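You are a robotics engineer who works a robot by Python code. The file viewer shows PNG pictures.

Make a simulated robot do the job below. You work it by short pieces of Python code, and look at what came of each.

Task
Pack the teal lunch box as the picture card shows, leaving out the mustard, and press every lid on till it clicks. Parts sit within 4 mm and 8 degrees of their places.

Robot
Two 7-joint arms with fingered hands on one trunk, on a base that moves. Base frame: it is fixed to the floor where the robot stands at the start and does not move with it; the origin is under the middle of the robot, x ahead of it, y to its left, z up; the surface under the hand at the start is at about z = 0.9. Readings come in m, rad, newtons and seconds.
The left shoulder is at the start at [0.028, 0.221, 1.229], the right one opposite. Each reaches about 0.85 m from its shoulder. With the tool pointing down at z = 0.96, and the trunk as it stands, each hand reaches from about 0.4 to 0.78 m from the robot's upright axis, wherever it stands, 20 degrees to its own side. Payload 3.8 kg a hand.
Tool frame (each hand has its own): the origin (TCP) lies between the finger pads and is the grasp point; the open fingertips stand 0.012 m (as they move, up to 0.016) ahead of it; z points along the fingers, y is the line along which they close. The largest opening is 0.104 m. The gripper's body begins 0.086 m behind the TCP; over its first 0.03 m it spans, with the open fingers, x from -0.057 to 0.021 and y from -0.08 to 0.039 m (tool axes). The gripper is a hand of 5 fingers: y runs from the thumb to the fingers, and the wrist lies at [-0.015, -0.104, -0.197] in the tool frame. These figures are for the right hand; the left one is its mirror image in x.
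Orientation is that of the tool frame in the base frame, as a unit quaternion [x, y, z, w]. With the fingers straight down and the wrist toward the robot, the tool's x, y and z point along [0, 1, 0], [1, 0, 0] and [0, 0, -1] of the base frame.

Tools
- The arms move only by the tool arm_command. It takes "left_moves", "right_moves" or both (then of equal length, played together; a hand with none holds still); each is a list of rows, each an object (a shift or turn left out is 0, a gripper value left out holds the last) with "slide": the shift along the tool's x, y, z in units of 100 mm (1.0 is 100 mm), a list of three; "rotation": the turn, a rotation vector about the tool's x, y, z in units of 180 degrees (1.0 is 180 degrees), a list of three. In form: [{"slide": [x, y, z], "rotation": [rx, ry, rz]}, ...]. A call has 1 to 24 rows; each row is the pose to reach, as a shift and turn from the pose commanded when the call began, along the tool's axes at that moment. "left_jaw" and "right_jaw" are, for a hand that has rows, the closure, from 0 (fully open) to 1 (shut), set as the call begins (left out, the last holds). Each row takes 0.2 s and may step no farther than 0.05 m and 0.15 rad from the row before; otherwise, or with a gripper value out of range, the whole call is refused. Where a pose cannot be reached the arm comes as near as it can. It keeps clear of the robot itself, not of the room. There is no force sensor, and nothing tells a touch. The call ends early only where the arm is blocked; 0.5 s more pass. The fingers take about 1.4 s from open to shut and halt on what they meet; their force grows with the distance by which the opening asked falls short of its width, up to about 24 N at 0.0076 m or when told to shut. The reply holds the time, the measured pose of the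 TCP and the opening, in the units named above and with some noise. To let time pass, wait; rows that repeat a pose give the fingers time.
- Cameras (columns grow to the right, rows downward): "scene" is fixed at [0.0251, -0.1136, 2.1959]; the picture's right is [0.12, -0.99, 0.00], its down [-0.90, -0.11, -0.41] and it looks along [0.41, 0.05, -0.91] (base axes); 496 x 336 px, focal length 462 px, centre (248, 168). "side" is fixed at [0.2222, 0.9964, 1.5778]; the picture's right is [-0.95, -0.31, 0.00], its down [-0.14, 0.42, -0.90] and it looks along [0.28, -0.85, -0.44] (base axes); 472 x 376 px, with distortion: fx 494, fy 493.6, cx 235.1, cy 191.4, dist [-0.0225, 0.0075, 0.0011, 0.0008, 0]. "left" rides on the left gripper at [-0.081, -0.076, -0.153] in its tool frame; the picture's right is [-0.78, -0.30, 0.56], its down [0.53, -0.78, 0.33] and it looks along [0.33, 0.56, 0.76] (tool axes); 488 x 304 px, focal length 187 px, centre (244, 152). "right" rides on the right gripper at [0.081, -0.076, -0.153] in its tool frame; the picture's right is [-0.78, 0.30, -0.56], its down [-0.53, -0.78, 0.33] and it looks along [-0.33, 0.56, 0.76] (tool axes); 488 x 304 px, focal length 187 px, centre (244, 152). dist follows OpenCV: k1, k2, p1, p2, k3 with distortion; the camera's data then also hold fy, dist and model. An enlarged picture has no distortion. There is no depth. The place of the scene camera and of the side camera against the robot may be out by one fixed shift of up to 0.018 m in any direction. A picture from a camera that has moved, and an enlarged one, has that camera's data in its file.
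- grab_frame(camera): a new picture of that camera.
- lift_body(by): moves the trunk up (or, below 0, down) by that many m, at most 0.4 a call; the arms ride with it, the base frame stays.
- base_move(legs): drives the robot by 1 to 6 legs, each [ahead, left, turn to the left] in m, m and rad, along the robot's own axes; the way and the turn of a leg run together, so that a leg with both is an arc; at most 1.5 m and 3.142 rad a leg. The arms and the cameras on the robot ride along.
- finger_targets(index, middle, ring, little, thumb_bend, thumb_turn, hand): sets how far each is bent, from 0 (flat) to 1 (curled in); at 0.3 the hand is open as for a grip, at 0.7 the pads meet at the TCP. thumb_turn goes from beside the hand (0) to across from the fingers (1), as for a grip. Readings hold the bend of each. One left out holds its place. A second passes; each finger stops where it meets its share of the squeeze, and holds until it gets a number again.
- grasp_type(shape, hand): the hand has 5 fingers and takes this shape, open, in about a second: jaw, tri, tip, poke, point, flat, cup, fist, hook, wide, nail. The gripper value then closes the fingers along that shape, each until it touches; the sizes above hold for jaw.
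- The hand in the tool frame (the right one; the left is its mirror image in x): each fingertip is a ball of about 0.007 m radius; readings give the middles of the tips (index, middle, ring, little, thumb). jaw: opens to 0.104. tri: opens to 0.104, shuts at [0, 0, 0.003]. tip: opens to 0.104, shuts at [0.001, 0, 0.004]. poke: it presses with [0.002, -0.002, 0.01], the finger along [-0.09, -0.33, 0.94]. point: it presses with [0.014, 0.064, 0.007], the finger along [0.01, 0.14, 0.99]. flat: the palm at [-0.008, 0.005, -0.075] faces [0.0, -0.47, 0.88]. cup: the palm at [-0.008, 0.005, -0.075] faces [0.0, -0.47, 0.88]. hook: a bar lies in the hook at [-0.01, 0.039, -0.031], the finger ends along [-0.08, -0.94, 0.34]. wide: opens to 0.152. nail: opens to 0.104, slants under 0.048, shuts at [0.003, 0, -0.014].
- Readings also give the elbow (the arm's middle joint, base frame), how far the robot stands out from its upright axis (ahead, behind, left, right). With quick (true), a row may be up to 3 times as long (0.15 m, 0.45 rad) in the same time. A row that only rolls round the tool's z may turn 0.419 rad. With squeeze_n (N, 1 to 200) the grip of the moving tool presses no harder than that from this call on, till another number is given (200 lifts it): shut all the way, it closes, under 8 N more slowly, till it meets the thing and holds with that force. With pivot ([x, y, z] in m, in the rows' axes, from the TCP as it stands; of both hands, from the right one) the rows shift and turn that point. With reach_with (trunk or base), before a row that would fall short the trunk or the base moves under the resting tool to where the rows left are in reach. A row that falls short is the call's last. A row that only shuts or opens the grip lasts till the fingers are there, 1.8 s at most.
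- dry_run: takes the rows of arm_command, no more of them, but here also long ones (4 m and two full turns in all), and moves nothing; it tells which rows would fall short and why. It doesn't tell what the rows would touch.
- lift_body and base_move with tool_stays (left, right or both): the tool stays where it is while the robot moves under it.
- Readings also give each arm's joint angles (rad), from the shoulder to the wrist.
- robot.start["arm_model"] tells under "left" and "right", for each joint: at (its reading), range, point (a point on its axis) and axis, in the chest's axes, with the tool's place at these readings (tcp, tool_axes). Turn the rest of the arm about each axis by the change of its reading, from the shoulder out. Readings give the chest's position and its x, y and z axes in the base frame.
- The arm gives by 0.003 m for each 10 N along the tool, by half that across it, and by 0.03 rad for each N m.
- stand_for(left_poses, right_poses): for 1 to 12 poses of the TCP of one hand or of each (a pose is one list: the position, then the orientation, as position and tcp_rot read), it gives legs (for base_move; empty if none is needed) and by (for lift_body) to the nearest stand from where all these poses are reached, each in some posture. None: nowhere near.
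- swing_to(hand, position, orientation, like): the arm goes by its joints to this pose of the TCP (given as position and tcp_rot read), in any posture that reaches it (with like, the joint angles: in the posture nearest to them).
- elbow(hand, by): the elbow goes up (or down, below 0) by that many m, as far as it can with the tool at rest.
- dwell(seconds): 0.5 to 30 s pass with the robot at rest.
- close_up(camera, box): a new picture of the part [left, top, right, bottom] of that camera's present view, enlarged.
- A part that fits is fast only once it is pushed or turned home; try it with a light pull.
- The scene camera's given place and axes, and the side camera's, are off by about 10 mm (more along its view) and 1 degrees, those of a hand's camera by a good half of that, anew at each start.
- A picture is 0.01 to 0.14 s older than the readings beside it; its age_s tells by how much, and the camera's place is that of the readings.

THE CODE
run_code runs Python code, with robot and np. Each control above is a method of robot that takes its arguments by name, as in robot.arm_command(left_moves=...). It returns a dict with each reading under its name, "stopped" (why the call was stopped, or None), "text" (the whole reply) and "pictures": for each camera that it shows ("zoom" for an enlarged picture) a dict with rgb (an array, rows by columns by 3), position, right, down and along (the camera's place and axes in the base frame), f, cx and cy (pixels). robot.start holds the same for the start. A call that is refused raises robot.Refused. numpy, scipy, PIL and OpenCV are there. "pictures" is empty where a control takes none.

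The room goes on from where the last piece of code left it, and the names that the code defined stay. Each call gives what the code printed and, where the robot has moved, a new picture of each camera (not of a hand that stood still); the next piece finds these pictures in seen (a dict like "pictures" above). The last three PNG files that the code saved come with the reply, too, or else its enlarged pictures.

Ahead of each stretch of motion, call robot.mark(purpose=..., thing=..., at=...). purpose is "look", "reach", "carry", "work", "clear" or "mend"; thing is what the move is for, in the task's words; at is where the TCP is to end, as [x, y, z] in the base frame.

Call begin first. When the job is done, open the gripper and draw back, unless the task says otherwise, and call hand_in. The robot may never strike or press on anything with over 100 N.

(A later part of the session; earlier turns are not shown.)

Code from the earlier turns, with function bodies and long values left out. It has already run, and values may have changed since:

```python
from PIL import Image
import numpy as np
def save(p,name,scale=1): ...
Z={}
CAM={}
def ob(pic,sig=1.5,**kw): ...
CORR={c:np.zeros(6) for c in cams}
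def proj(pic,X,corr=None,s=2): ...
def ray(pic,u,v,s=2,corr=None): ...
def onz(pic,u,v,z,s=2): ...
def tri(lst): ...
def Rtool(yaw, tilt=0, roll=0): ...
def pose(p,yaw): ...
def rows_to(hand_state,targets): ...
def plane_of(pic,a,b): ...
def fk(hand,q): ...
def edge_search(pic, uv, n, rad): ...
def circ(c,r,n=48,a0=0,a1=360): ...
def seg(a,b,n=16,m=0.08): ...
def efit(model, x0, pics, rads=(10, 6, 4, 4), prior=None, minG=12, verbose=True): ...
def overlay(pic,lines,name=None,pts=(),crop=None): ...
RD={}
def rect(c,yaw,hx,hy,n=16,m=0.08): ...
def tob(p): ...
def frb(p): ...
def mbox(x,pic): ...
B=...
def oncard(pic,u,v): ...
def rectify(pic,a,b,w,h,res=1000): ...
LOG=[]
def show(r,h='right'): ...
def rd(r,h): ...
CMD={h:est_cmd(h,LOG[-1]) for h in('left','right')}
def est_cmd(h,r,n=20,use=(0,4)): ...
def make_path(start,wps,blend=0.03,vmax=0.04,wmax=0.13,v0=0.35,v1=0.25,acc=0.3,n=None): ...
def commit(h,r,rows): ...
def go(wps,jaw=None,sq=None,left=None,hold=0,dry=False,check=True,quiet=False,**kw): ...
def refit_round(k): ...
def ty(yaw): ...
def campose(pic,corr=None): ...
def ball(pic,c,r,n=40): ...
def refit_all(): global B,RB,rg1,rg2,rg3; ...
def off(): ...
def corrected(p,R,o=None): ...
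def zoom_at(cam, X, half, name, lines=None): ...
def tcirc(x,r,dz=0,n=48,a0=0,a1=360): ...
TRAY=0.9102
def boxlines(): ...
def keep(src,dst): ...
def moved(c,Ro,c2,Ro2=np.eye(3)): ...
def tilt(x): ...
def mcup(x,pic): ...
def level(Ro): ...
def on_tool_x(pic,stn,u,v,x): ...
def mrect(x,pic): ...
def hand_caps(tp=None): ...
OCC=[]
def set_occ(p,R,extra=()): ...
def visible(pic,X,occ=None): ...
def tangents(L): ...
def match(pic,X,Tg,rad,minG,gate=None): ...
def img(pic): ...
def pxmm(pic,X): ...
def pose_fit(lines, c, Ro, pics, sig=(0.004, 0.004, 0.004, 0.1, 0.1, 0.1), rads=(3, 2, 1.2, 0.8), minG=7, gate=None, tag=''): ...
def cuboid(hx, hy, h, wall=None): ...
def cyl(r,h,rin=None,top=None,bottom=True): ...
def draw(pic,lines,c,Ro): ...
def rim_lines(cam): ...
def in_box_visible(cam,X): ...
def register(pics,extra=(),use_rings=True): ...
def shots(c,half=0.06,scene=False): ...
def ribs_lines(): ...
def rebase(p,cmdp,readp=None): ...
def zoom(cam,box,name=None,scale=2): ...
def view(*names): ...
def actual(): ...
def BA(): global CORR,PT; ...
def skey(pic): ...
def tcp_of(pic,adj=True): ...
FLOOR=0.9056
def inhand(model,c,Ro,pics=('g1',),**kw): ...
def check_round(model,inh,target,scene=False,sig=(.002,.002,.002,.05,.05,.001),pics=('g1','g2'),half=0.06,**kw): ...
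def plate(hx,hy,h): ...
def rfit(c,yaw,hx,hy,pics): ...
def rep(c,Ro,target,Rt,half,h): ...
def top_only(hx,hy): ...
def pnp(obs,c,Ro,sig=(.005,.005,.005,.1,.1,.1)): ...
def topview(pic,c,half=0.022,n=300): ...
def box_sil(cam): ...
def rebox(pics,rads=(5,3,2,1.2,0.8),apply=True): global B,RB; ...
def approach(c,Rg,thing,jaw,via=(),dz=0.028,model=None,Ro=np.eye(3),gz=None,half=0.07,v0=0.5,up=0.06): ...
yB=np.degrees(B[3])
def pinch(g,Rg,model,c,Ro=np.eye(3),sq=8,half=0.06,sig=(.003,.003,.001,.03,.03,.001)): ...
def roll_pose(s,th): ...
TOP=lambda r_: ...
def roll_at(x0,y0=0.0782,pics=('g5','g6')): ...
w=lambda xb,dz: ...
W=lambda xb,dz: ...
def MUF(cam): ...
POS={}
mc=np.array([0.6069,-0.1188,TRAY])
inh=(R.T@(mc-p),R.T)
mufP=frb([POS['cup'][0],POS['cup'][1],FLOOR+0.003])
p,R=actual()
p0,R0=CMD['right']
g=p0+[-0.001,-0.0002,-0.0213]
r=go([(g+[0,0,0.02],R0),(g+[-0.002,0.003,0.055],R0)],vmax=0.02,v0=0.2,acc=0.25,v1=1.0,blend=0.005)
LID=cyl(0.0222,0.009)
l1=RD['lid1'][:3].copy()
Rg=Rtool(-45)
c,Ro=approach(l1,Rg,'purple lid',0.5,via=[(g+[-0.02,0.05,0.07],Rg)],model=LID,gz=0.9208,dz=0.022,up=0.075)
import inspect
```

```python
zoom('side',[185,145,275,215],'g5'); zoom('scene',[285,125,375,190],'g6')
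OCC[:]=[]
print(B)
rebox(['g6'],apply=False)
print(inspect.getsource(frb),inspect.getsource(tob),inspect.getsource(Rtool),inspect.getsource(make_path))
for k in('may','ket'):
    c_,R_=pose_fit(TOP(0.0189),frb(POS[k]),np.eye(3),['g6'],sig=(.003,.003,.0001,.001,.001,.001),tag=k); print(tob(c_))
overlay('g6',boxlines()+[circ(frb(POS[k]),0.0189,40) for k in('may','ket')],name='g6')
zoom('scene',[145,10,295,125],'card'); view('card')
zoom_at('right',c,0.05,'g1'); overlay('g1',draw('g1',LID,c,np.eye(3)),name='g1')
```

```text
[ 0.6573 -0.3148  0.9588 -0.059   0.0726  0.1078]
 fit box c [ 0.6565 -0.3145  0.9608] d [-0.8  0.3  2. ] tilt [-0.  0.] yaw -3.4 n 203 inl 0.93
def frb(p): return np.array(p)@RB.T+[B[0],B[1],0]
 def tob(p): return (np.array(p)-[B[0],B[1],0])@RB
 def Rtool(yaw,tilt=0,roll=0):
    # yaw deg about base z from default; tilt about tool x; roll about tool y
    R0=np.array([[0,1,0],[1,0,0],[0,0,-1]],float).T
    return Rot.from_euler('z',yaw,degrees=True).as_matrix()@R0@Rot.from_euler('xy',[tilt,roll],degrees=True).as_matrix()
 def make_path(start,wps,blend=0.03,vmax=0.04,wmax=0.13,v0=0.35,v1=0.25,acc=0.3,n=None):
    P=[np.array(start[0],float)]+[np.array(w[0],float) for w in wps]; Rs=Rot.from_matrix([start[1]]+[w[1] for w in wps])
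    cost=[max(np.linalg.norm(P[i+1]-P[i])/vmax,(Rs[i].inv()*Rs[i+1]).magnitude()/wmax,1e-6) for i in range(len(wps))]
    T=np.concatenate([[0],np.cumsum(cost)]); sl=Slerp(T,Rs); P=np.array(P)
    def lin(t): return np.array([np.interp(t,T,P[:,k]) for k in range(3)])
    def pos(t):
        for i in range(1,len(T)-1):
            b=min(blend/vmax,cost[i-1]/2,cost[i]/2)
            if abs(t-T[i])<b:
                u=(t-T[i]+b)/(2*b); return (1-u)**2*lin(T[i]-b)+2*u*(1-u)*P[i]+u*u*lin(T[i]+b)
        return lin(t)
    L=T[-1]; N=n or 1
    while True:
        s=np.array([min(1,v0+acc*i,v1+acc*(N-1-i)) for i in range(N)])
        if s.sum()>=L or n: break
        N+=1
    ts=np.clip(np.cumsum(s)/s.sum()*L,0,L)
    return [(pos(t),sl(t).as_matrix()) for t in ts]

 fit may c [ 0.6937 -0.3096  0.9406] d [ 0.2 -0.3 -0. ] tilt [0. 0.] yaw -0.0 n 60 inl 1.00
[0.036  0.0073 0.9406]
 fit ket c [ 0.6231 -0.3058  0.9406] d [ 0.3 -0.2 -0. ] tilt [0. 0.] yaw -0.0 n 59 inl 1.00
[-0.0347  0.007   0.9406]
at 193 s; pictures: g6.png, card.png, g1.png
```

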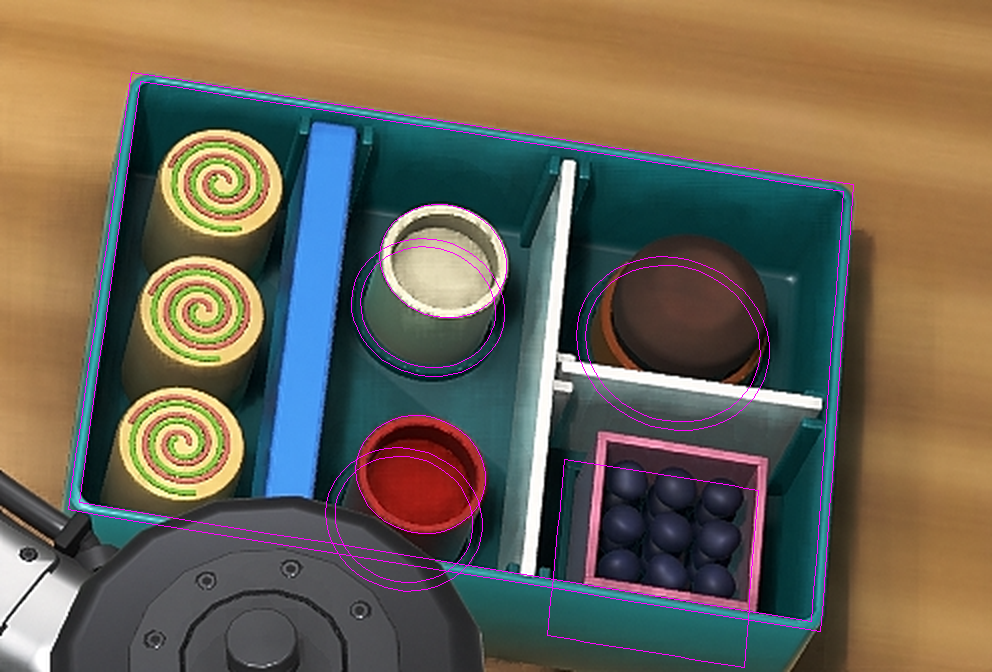

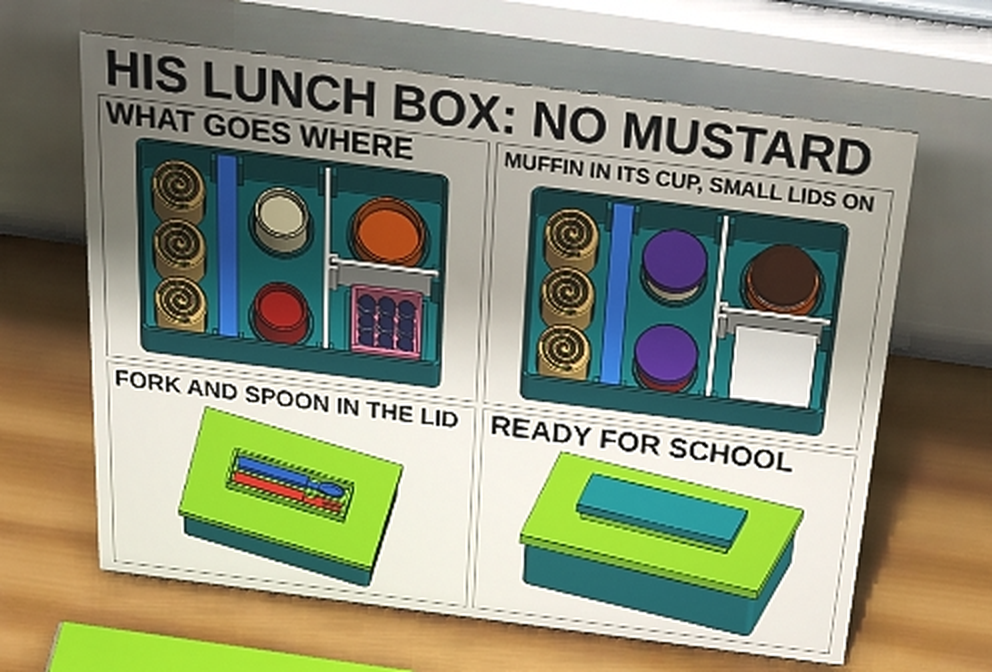

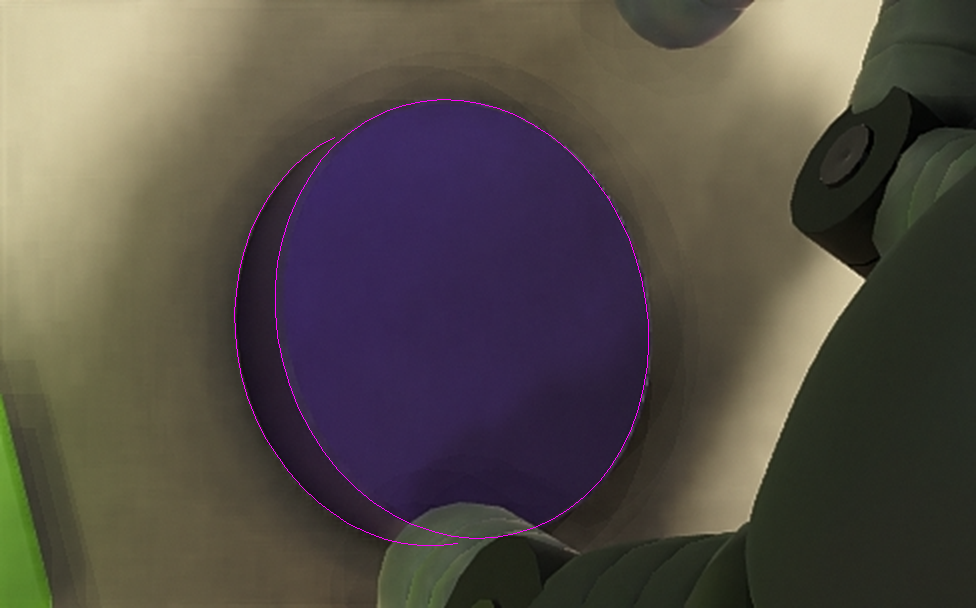

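```python
Rg=Rtool(-45); g=np.array([0.6094,0.0004,0.9208])
robot.mark(purpose='reach',thing='purple lid',at=g.tolist())
c,Ro,inh=pinch(g,Rg,LID,c,np.eye(3),sq=10,half=0.05)
overlay('g1',draw('g1',LID,c,Ro),name='g1')
print(LOG[-1]['right_fingertips'])
```

```text
t 193.9 n 4 stop None cmd [0.6094 0.0004 0.9208] err [ 0.4  1.  -0.8] rot [-0.11 -0.04  0.03] w 0.0506 idx [0.0003 0.0339 0.0027] th [ 0.0003 -0.033   0.0029] elbow [0.4164, -0.2343, 1.2063] chest z 1.2322
t 196.1 n 1 stop None cmd [0.6094 0.0004 0.9208] err [ 0.8  0.1 -0.4] rot [-0.11 -0.04  0.03] w 0.0389 idx [-0.0002  0.0272  0.0047] th [ 0.0004 -0.0264  0.0036] elbow [0.4166, -0.2356, 1.2065] chest z 1.2323
 fit  c [ 0.6101 -0.0001  0.919 ] d [ 0.9 -0.5 -0.3] tilt [-0.3  0.1] yaw -0.0 n 53 inl 0.98
in hand [-0.0002  0.0005  0.0015]
[[-0.0002, 0.0272, 0.0047], [-0.0081, -0.0027, -0.0576], [-0.0256, -0.0048, -0.0656], [-0.037, -0.0057, -0.0702], [0.0004, -0.0264, 0.0036]]
at 196 s; pictures: scene, right, side, g1.png
```

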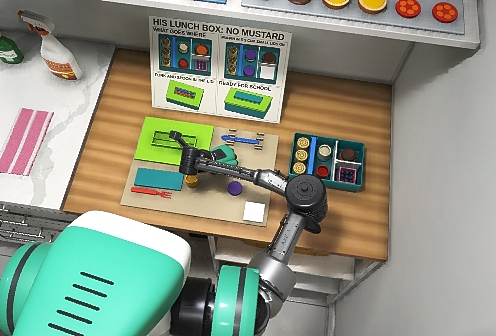

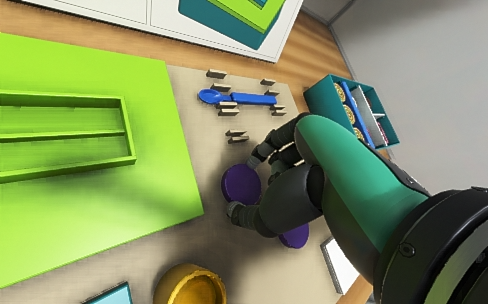

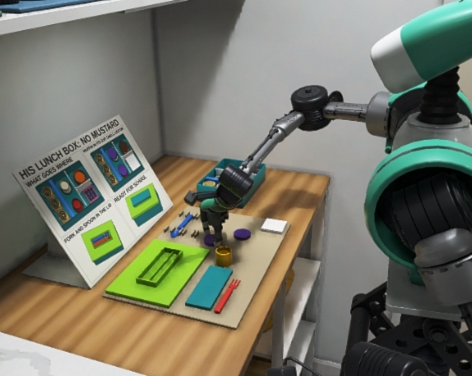

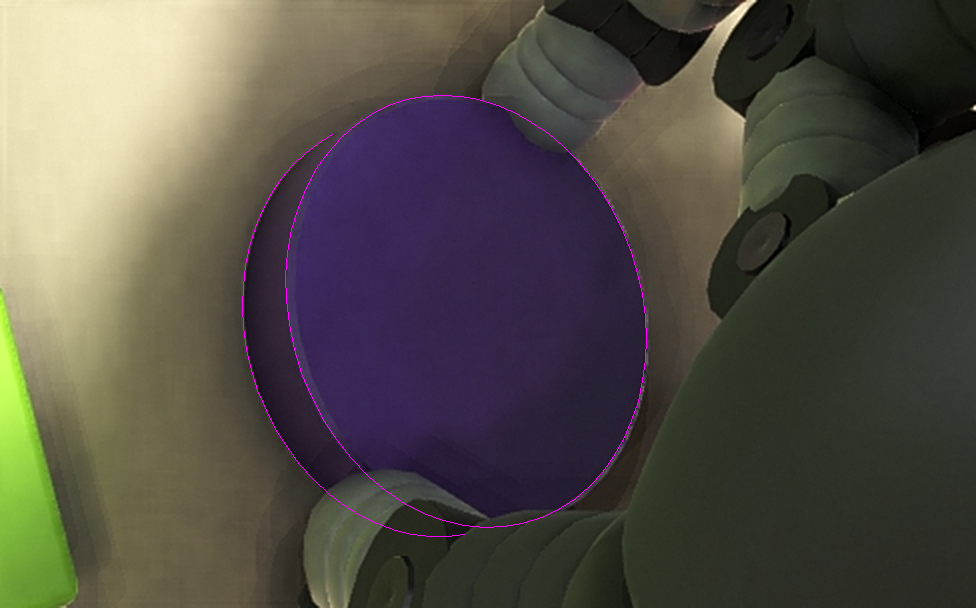

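```python
potc=frb([0.036,0.0073,0.9406])
p0=CMD['right'][0]
tgt=potc+[0,0,0.003]-Rg@inh[0]
robot.mark(purpose='carry',thing='purple lid',at=tgt.tolist())
r=go([(p0+[0,0,0.03],Rg),(np.array([0.635,-0.10,0.992]),Rg),(np.array([tgt[0],tgt[1],0.992]),Rg),(np.array([tgt[0],tgt[1],0.966]),Rg)],blend=0.025,v0=0.25)
c,Ro,inh=check_round(LID,inh,potc,scene=True,half=0.05)
view('g1','g3')
```

```text
t 199.2 n 13 stop None cmd [ 0.6935 -0.3091  0.966 ] err [-0.8  0.1 -0.6] rot [-0.11 -0.04  0.03] w 0.0 idx [0.0003 0.0058 0.0047] th [-0.0009 -0.0038  0.003 ] elbow [0.3101, -0.3644, 1.2322] chest z 1.233
 fit  c [ 0.6936 -0.3061  0.9682] d [0.  3.3 4.2] tilt [-4.  7.] yaw -0.2 n 46 inl 0.72
to target mm [-0.1  3.5 27.6] in hand [ 0.0021 -0.0018 -0.0027]
at 199 s; pictures: scene, right, side, g2.png, g1.png, g3.png
```

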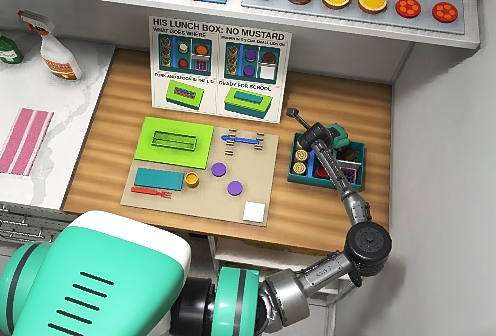

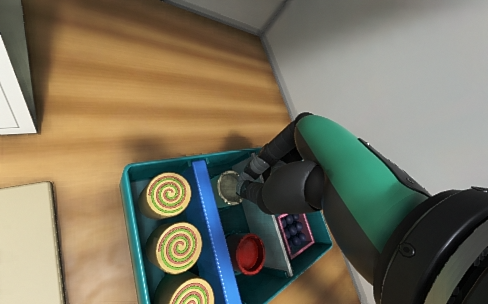

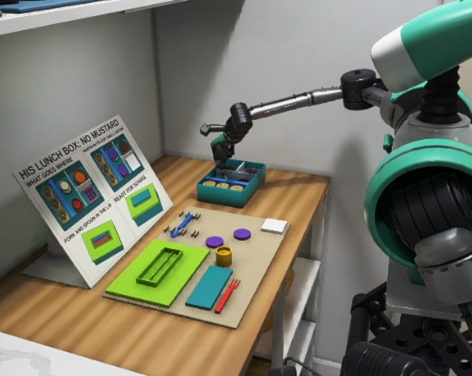

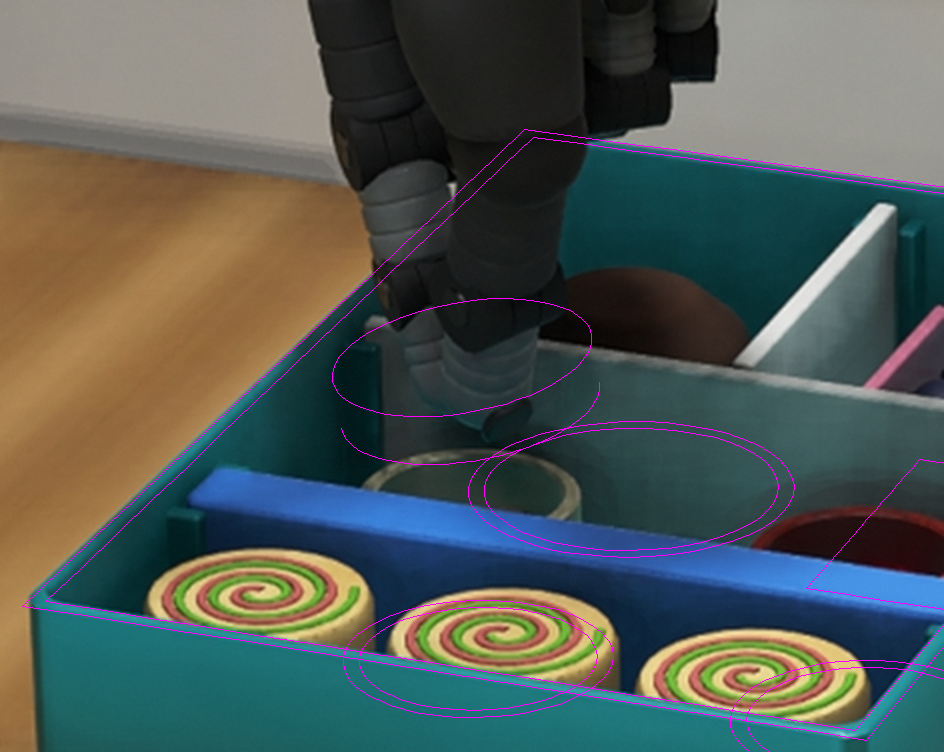

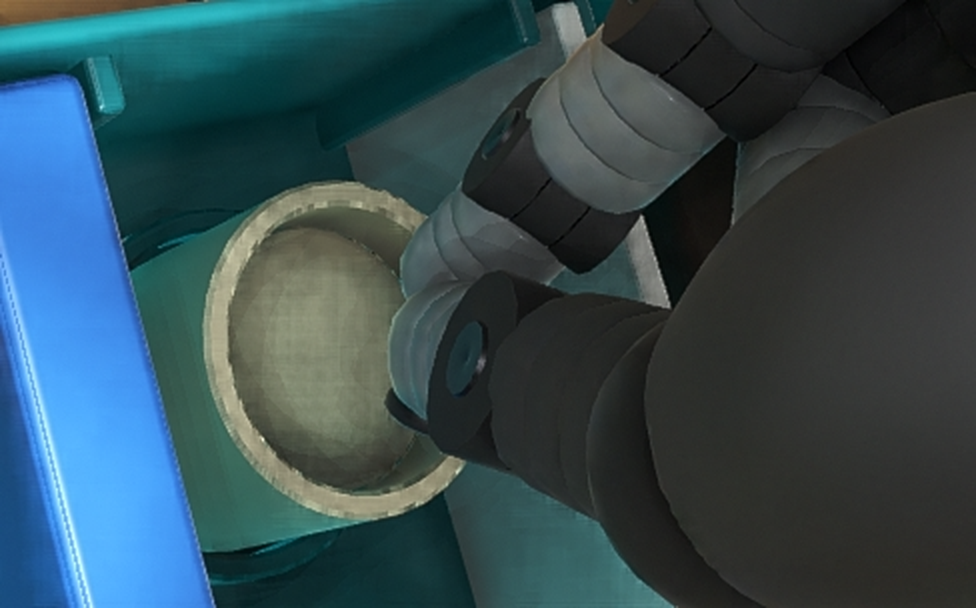

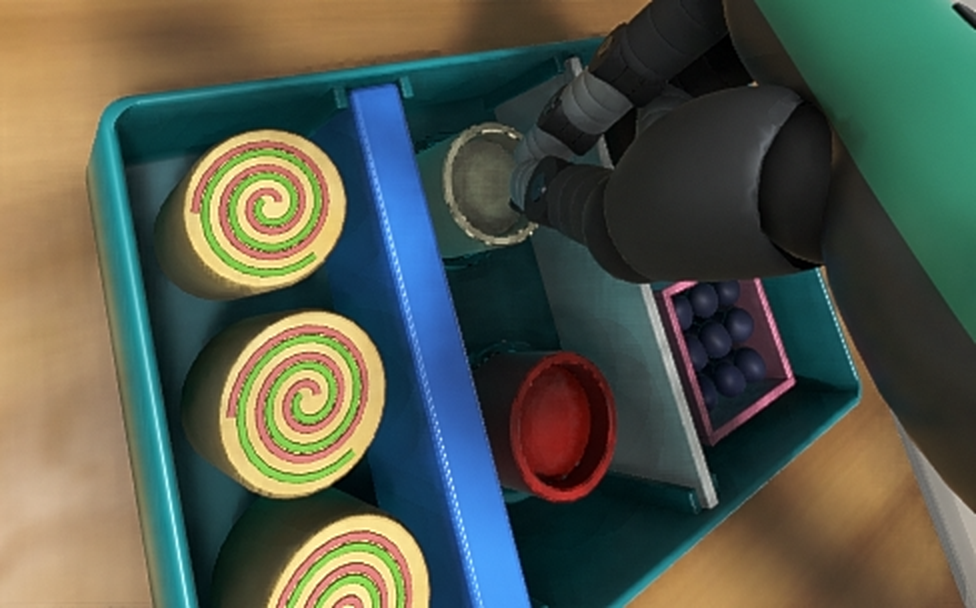

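```python
OCC[:]=[]
l1=np.array([0.6101,-0.0001,0.9193])
zoom_at('side',l1,0.09,'g2'); zoom_at('scene',l1,0.13,'g4')
l1n,R_=pose_fit(LID,l1,np.eye(3),['g2','g4'],sig=(.01,.01,.0005,.01,.01,.001),rads=(8,5,3,2,1.2,0.8),tag='lid1')
l2=RD['lid2'][:3]
l2n,R_=pose_fit(LID,l2,np.eye(3),['g2','g4'],sig=(.01,.01,.0005,.01,.01,.001),rads=(5,3,2,1.2,0.8),tag='lid2')
for k in('g2','g4'): overlay(k,draw(k,LID,l1n,np.eye(3))+draw(k,LID,l2n,np.eye(3)),name=k)
print(LOG[-1]['text'])
print(LOG[-2]['text'])
```

```text
fit lid1 c [0.6016 0.0085 0.9191] d [-8.5  8.6 -0.2] tilt [-0.4 -0.2] yaw 0.0 n 176 inl 0.97
 fit lid2 c [ 0.5462 -0.048   0.919 ] d [-0.1 -0.1 -0.1] tilt [-0.4 -0.1] yaw 0.0 n 148 inl 0.97
time: 199.2
left_position: [0.2193, 0.72, 1.0]
left_tcp_rot: [0.043, 0.999, 0.001, -0.001]
left_grip_width: 0.1038
left_shape: jaw
left_bend: [0.3, 0.3, 0.3, 0.3, 0.3, 0.97]
left_fingertips: [[-0.0063, 0.0591, 0.0032], [0.0113, 0.0594, 0.0042], [0.028, 0.0606, -0.0006], [0.0427, 0.0575, -0.0189], [-0.0003, -0.0587, 0.002]]
left_joint angles: [-0.525, 0.295, 1.36, 2.33, 0.41, -1.759, 0.609]
left_elbow: [0.0017, 0.4331, 0.9995]
right_position: [0.6927, -0.309, 0.9654]
right_tcp_rot: [0.924, 0.383, 0.0, 0.001]
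right_grip_width: 0.0
right_shape: tip
right_bend: [0.69, 1.0, 1.0, 1.0, 0.7, 1.0]
right_fingertips: [[0.0003, 0.0058, 0.0047], [-0.0085, -0.0032, -0.0573], [-0.0255, -0.0051, -0.0642], [-0.0364, -0.0063, -0.0688], [-0.0009, -0.0038, 0.003]]
right_joint angles: [1.672, 1.08, -1.817, 1.557, 0.934, -1.213, 1.449]
right_elbow: [0.3101, -0.3644, 1.2322]
right joints allow a turn about the tool's z of: [1.571, -2.094]
trunk travel left (down, up): [-0.305, 0.152]
robot x, y, heading: [0.1175, 0.1016, -0.005]
stands out: [0.617, 0.387, 0.696, 0.533]
chest position: [0.1059, 0.1004, 1.233]
chest axes: [[0.9981, -0.001, -0.0618], [0.001, 1.0, 0.0001], [0.0618, -0.0001, 0.9981]]
time: 196.1
left_position: [0.2194, 0.7201, 0.9999]
left_tcp_rot: [0.043, 0.999, 0.001, -0.001]
left_grip_width: 0.1038
left_shape: jaw
left_bend: [0.3, 0.3, 0.3, 0.3, 0.3, 0.97]
left_fingertips: [[-0.0063, 0.0591, 0.0032], [0.0113, 0.0594, 0.0042], [0.028, 0.0606, -0.0006], [0.0427, 0.0575, -0.0189], [-0.0003, -0.0587, 0.002]]
left_joint angles: [-0.525, 0.297, 1.361, 2.332, 0.412, -1.763, 0.607]
left_elbow: [0.0036, 0.4361, 1.0019]
right_position: [0.6102, 0.0005, 0.9204]
right_tcp_rot: [0.924, 0.383, 0.0, 0.001]
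right_grip_width: 0.0389
right_shape: tip
right_bend: [0.54, 1.0, 1.0, 1.0, 0.55, 1.0]
right_fingertips: [[-0.0002, 0.0272, 0.0047], [-0.0081, -0.0027, -0.0576], [-0.0256, -0.0048, -0.0656], [-0.037, -0.0057, -0.0702], [0.0004, -0.0264, 0.0036]]
right_joint angles: [1.576, 0.489, -1.829, 1.78, 0.908, -1.653, 2.152]
right_elbow: [0.4166, -0.2356, 1.2065]
right joints allow a turn about the tool's z of: [1.222, -1.571]
trunk travel left (down, up): [-0.305, 0.152]
robot x, y, heading: [0.1175, 0.1016, -0.005]
stands out: [0.535, 0.387, 0.696, 0.4]
chest position: [0.1065, 0.0998, 1.2323]
chest axes: [[0.998, -0.0011, -0.0624], [0.0011, 1.0, -0.0001], [0.0624, 0.0, 0.998]]
at 199 s; pictures: g2.png, g4.png
```

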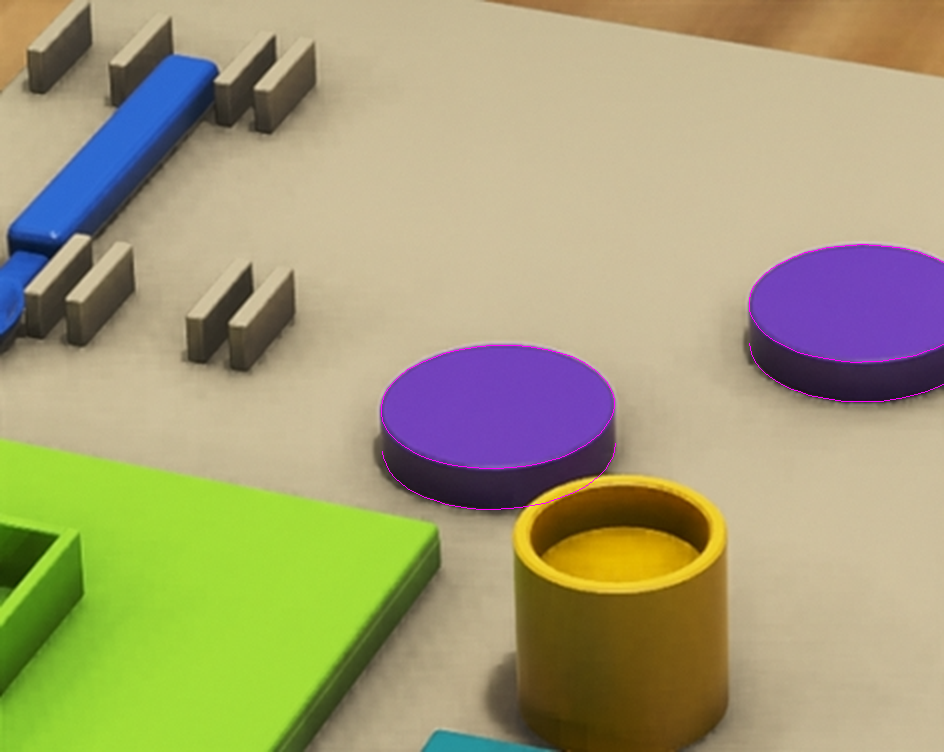

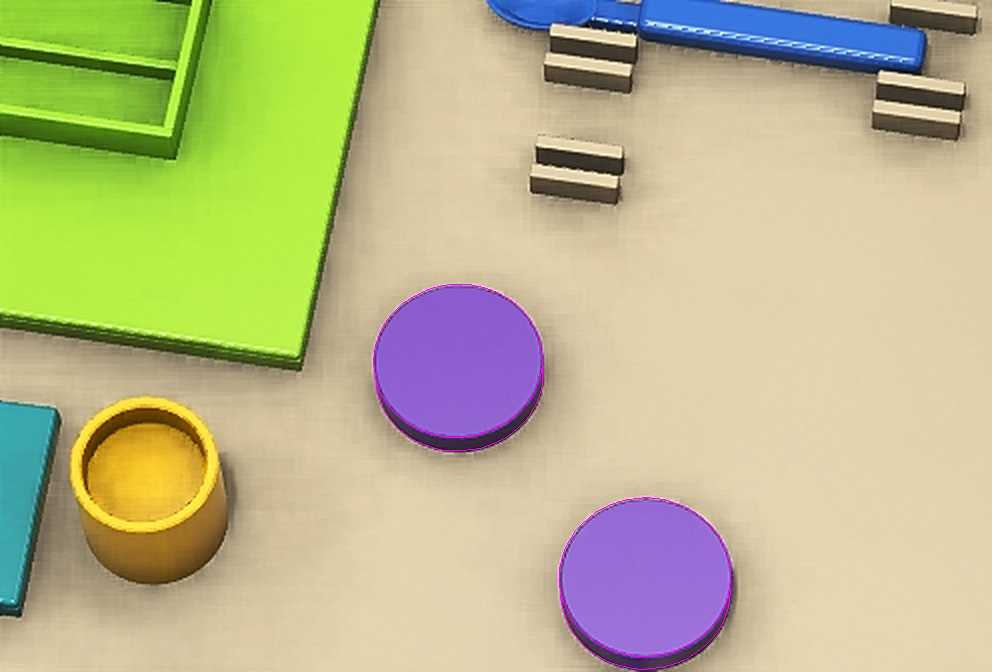

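```python
last=None
for r in LOG:
    if 'right_fingertips' not in r: continue
    tp=np.array(r['right_fingertips']); d=tp[0,1]-tp[4,1]
    key=round(d,3)
    if last is None or abs(d-last)>0.003:
        print(r['time'],r['right_shape'],'w',r['right_grip_width'],'d',round(d,4),'z',r['right_position'][2],'tipz',tp[0,2],tp[4,2],r['right_bend'])
    last=d
```

```text
2.1 jaw w 0.1032 d 0.1181 z 1.1516 tipz 0.003 0.0025 [0.3, 0.3, 0.3, 0.3, 0.3, 0.97]
26.0 tip w 0.0242 d 0.0421 z 0.9742 tipz 0.0032 0.0028 [0.6, 0.93, 0.95, 0.96, 0.61, 1.0]
29.1 tip w 0.0001 d 0.0112 z 0.928 tipz 0.0041 0.0036 [0.7, 0.96, 0.98, 0.99, 0.7, 1.0]
37.1 tip w 0.0194 d 0.0317 z 0.9244 tipz 0.0038 0.0029 [0.63, 0.94, 0.96, 0.97, 0.62, 1.0]
41.2 tip w 0.0577 d 0.0734 z 0.9706 tipz 0.0037 0.0036 [0.47, 0.93, 0.95, 0.96, 0.49, 1.0]
43.6 tip w 0.0442 d 0.0601 z 0.9442 tipz 0.0039 0.0033 [0.53, 0.96, 0.98, 0.99, 0.51, 1.0]
52.1 fingers w 0.055 d 0.0705 z 0.9443 tipz 0.0044 0.0009 [0.53, 1.0, 1.0, 1.0, 0.46, 1.0]
56.9 tip w 0.0439 d 0.0604 z 0.9732 tipz 0.0042 0.0028 [0.52, 0.93, 0.95, 0.96, 0.54, 1.0]
59.6 tip w 0.0319 d 0.048 z 0.9418 tipz 0.0037 0.004 [0.57, 0.96, 0.98, 0.99, 0.58, 1.0]
65.9 tip w 0.0433 d 0.0607 z 0.938 tipz 0.004 0.0026 [0.52, 0.94, 0.96, 0.98, 0.54, 1.0]
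72.3 tip w 0.0302 d 0.0463 z 0.9413 tipz 0.0036 0.0031 [0.57, 0.97, 0.99, 1.0, 0.58, 1.0]
79.5 tip w 0.04 d 0.056 z 0.9377 tipz 0.0036 0.0032 [0.54, 0.93, 0.96, 0.98, 0.55, 1.0]
82.2 tri w 0.0914 d 0.1155 z 1.0237 tipz 0.0038 0.0022 [0.32, 0.35, 0.95, 0.97, 0.35, 0.98]
85.0 tri w 0.0208 d 0.0367 z 0.9828 tipz 0.0033 0.0028 [0.61, 0.62, 0.95, 0.97, 0.62, 1.0]
87.6 tri w 0.0081 d 0.0243 z 0.9522 tipz 0.0043 0.0034 [0.66, 0.67, 0.98, 1.0, 0.67, 1.0]
96.3 tri w 0.0175 d 0.0339 z 0.9472 tipz 0.0039 0.0025 [0.63, 0.63, 0.97, 0.98, 0.64, 1.0]
101.8 tri w 0.0149 d 0.0311 z 0.9551 tipz 0.0031 0.0031 [0.64, 0.64, 0.95, 0.96, 0.65, 1.0]
103.2 tri w 0.0056 d 0.0193 z 0.9553 tipz 0.0043 0.0026 [0.67, 0.68, 0.99, 0.99, 0.68, 1.0]
113.5 tri w 0.0144 d 0.0296 z 0.949 tipz 0.004 0.0033 [0.64, 0.64, 0.96, 0.97, 0.65, 1.0]
119.9 tri w 0.0 d 0.0139 z 0.9583 tipz 0.0038 0.0026 [0.69, 0.7, 0.97, 0.98, 0.7, 1.0]
129.5 tri w 0.0135 d 0.0272 z 0.9522 tipz 0.0039 0.0025 [0.65, 0.65, 0.96, 0.97, 0.64, 1.0]
132.3 tip w 0.1004 d 0.113 z 1.0232 tipz 0.0025 0.0028 [0.32, 0.92, 0.95, 0.96, 0.3, 0.97]
134.8 tip w 0.0442 d 0.0599 z 0.9821 tipz 0.0039 0.0037 [0.52, 0.93, 0.95, 0.96, 0.53, 1.0]
137.5 tip w 0.0313 d 0.0485 z 0.9552 tipz 0.0044 0.0026 [0.56, 0.97, 0.98, 0.99, 0.58, 1.0]
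143.3 fingers w 0.0415 d 0.0571 z 0.953 tipz 0.004 0.0036 [0.57, 1.0, 1.0, 1.0, 0.51, 1.0]
150.7 tip w 0.0331 d 0.0476 z 0.9542 tipz 0.0044 0.0029 [0.57, 0.97, 0.98, 1.0, 0.57, 1.0]
160.0 fingers w 0.0411 d 0.0569 z 0.9524 tipz 0.0031 0.0028 [0.51, 1.0, 1.0, 1.0, 0.56, 1.0]
163.5 tip w 0.0443 d 0.06 z 0.9818 tipz 0.0046 0.003 [0.52, 0.93, 0.95, 0.96, 0.53, 1.0]
166.4 tip w 0.0338 d 0.0476 z 0.9553 tipz 0.0041 0.0033 [0.57, 0.97, 0.99, 0.99, 0.57, 1.0]
174.4 tip w 0.0367 d 0.0524 z 0.9525 tipz 0.0039 0.003 [0.56, 1.0, 1.0, 1.0, 0.56, 1.0]
178.9 tip w 0.0513 d 0.0675 z 0.9735 tipz 0.0037 0.0028 [0.5, 0.93, 0.95, 0.96, 0.51, 1.0]
181.6 tip w 0.039 d 0.0546 z 0.9387 tipz 0.0045 0.0031 [0.55, 0.97, 0.98, 0.99, 0.55, 1.0]
192.8 tip w 0.0506 d 0.0669 z 0.9424 tipz 0.0027 0.0029 [0.5, 0.93, 0.95, 0.96, 0.5, 1.0]
196.1 tip w 0.0389 d 0.0536 z 0.9204 tipz 0.0047 0.0036 [0.54, 1.0, 1.0, 1.0, 0.55, 1.0]
199.2 tip w 0.0 d 0.0096 z 0.9654 tipz 0.0047 0.003 [0.69, 1.0, 1.0, 1.0, 0.7, 1.0]
at 199 s; pictures: none, as the robot has not moved
```

```python
p,R=actual(); tp=np.array(LOG[-1]['right_fingertips'])
zoom_at('side',p,0.04,'g2'); zoom_at('right',p,0.025,'g1')
for k in('g2','g1'): overlay(k,[ball(k,p+R@tp[0],0.0064),ball(k,p+R@tp[4],0.0077)],name=k)
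print(p,CORR)
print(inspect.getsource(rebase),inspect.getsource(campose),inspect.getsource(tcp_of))
```

```text
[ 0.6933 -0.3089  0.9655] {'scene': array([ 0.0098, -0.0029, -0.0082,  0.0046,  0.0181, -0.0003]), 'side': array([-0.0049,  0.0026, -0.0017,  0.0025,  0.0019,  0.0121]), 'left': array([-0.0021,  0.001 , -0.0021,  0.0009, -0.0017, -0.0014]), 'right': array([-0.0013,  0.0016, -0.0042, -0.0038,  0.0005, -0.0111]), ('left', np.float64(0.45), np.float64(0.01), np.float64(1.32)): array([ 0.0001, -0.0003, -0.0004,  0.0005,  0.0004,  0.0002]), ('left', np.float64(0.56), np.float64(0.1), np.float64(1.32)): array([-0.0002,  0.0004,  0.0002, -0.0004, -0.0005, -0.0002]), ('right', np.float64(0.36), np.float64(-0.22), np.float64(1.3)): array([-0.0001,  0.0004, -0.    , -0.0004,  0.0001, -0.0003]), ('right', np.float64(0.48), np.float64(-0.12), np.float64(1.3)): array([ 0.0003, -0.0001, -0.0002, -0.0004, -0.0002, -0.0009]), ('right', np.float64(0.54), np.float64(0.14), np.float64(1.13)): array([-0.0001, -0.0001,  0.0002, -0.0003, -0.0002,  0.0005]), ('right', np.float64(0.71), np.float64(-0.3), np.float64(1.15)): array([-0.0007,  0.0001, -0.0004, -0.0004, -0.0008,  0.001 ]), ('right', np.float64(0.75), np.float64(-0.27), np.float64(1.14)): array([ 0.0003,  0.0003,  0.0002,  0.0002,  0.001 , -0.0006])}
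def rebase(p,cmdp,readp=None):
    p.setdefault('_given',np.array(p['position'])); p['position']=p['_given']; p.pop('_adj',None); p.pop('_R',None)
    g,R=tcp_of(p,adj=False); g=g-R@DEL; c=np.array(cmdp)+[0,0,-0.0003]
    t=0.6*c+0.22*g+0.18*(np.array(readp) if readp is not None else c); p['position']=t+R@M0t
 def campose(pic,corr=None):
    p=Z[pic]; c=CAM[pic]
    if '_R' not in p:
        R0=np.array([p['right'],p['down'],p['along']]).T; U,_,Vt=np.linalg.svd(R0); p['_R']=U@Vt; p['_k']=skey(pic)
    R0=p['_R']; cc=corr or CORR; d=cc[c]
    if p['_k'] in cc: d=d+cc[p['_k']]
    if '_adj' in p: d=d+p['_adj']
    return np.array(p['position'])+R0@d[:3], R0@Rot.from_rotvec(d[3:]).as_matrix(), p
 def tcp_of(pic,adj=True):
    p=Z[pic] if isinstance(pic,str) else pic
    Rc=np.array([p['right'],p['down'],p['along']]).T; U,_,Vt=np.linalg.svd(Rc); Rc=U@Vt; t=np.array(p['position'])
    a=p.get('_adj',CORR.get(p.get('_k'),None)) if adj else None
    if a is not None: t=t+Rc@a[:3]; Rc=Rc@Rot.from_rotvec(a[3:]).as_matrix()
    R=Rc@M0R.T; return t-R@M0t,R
at 199 s; pictures: g2.png, g1.png
```

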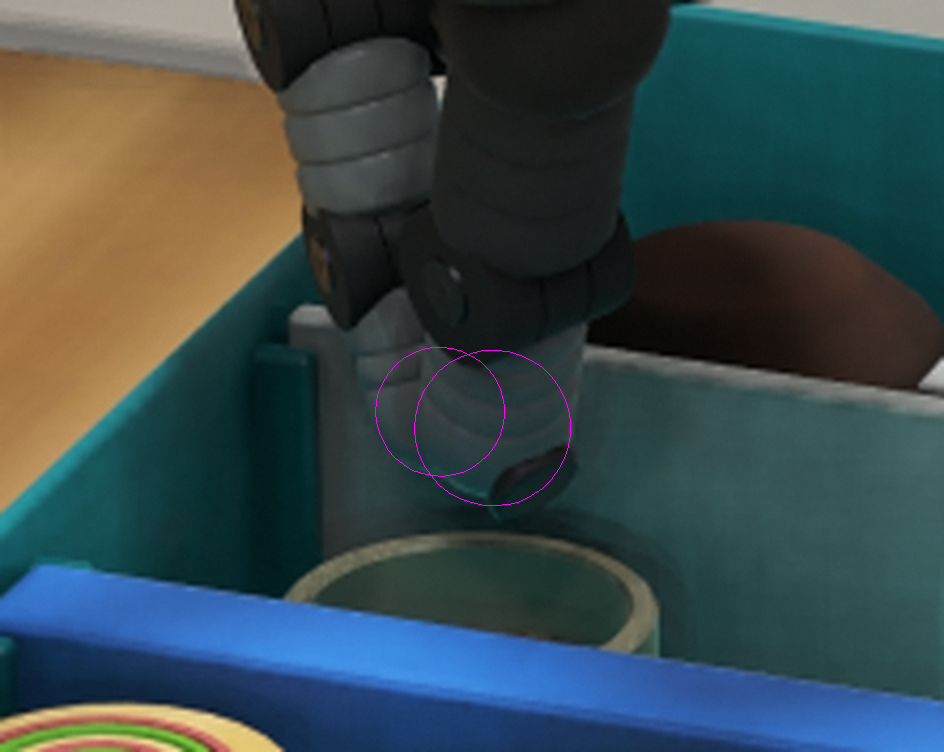

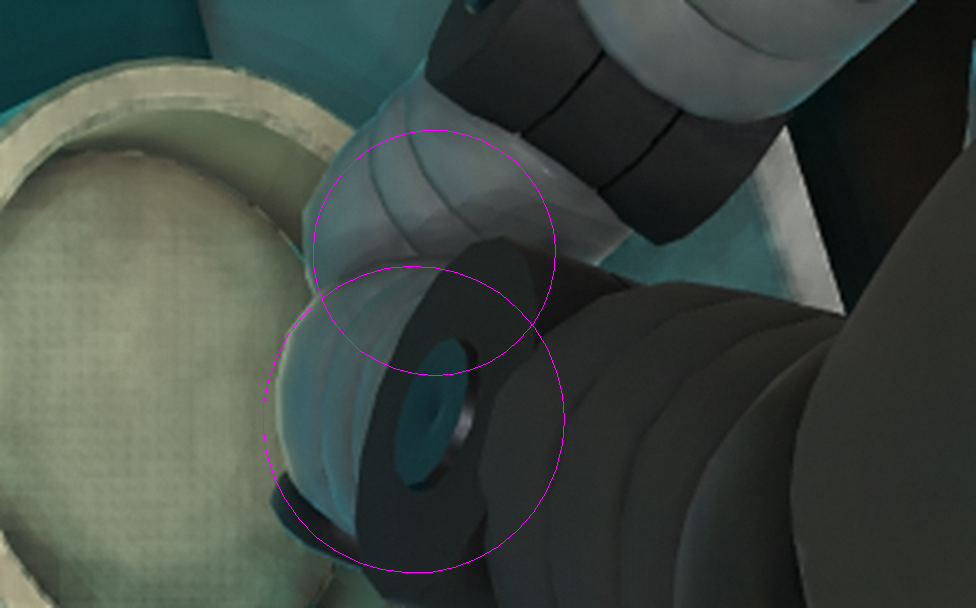

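```python
l1=np.array([l1n[0],l1n[1],0.9192]); Rg=Rtool(-45)
robot.mark(purpose='mend',thing='purple lid',at=[l1[0],l1[1],0.925])
p0=CMD['right'][0]
r=go([(p0+[0,0,0.022],Rg),(np.array([0.64,-0.13,0.99]),Rg)],blend=0.02,v1=0.6)
r=robot.grasp_type(shape='nail',hand='right'); LOG.append(r); print(r['right_grip_width'],r['right_fingertips'],r['right_bend'])
r=go([(np.array([l1[0],l1[1],0.975]),Rg),(np.array([l1[0],l1[1],0.94]),Rg)],jaw=0.52,v0=0.6,blend=0.03)
print(r['right_fingertips'],r['right_bend'])
p,R=actual(); tp=np.array(r['right_fingertips'])
zoom_at('side',p+[0,0,0.015],0.07,'g2'); zoom_at('right',p,0.06,'g1')
for k in('g2','g1'): overlay(k,[ball(k,p+R@tp[0],0.0064),ball(k,p+R@tp[4],0.0077)],name=k)
```

```text
t 201.2 n 7 stop None cmd [ 0.64 -0.13  0.99] err [ 0.3 -1.1  0.2] rot [-0.21 -0.09  0.03] w 0.0 idx [0.0003 0.0058 0.0047] th [-0.0009 -0.0038  0.003 ] elbow [0.3568, -0.3219, 1.242] chest z 1.2318
0.0918 [[0.0004, 0.0563, 0.003], [-0.0081, -0.0047, -0.0483], [-0.025, -0.0047, -0.0595], [-0.0374, -0.0068, -0.0656], [-0.0001, -0.0533, 0.0035]] [0.32, 0.94, 0.98, 0.99, 0.36, 0.98]
t 204.2 n 7 stop None cmd [0.6016 0.0085 0.94  ] err [0.9 1.1 0.5] rot [-0.11 -0.04  0.03] w 0.0502 idx [ 0.0012  0.0319 -0.0119] th [-0.0003 -0.0327 -0.013 ] elbow [0.4161, -0.231, 1.2146] chest z 1.2335
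[[0.0012, 0.0319, -0.0119], [-0.0092, -0.0046, -0.0473], [-0.0245, -0.0066, -0.0543], [-0.0359, -0.008, -0.062], [-0.0003, -0.0327, -0.013]] [0.58, 0.93, 0.95, 0.96, 0.38, 1.0]
at 204 s; pictures: scene, right, side, g2.png, g1.png
```

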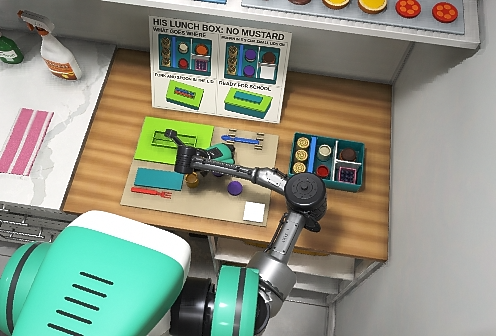

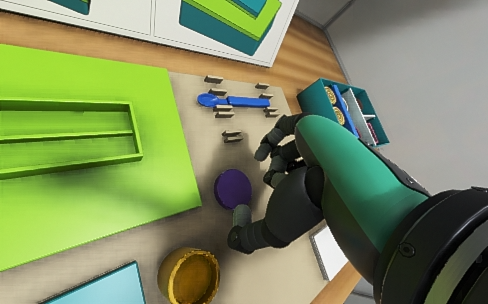

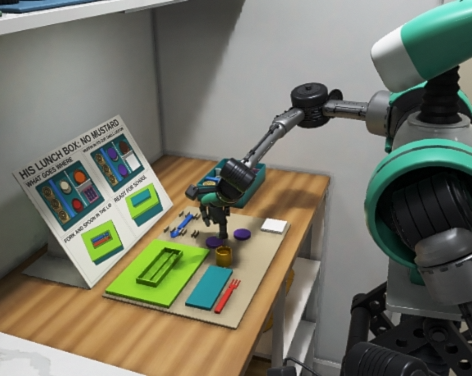

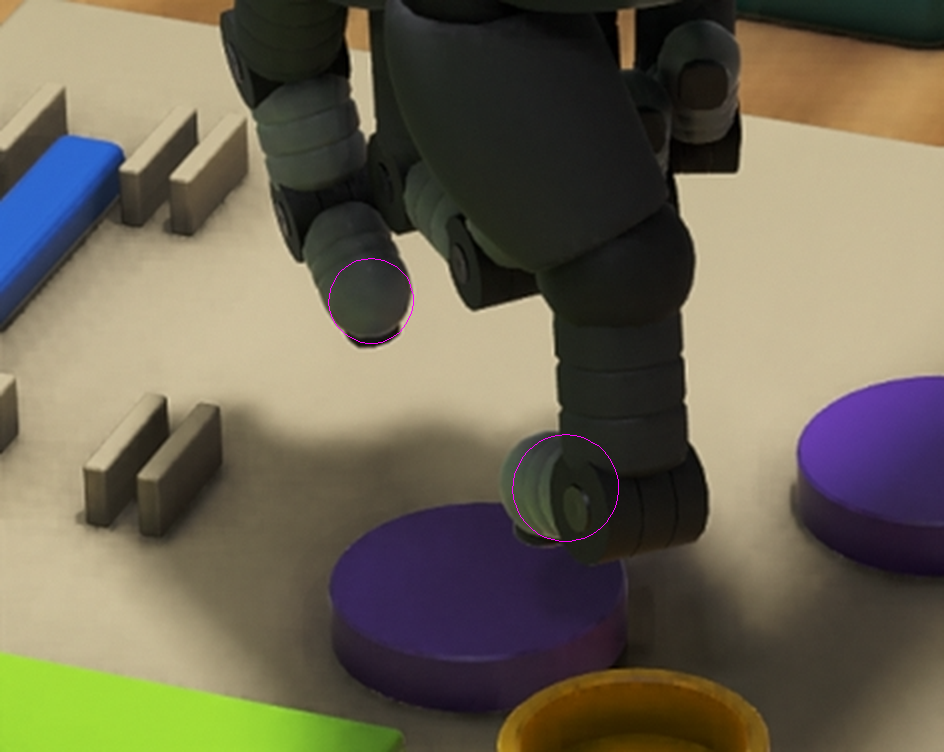

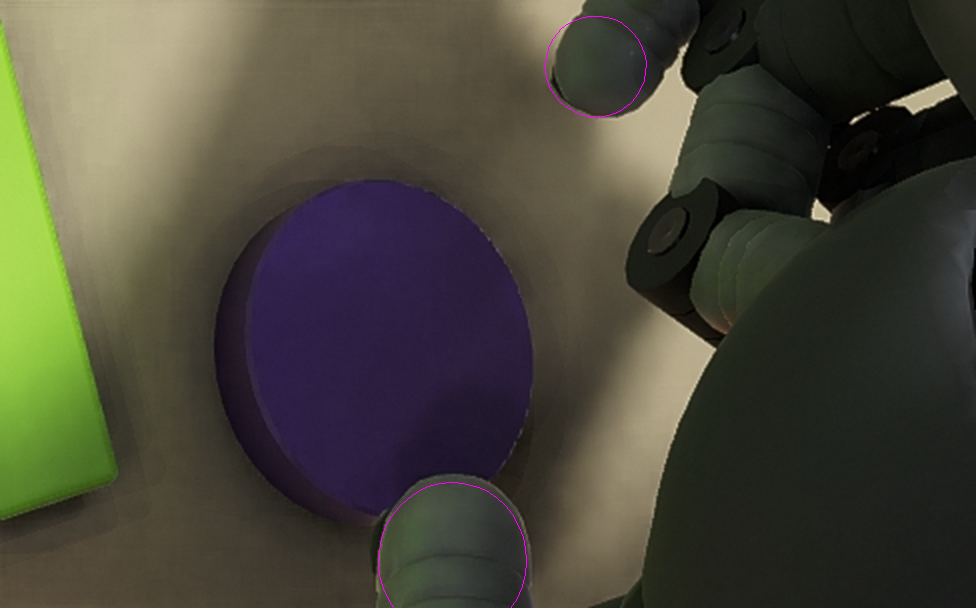

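```python
p,R=actual()
zoom_at('side',p+[0,0,0.018],0.042,'g2'); zoom_at('right',p+R@np.array([0,-0.04,-0.015]),0.03,'g1'); zoom_at('right',p+R@np.array([0,0.036,-0.018]),0.03,'g3')
def gain(n,gm=0.55):
    a=Z[n]['rgb'].astype(float)/255; Image.fromarray((a**gm*255).astype('uint8')).resize((a.shape[1]*2,a.shape[0]*2),Image.LANCZOS).save(n+'.png')
for n in('g2','g1','g3'): gain(n)
```

```text
at 204 s; pictures: g2.png, g1.png, g3.png
```

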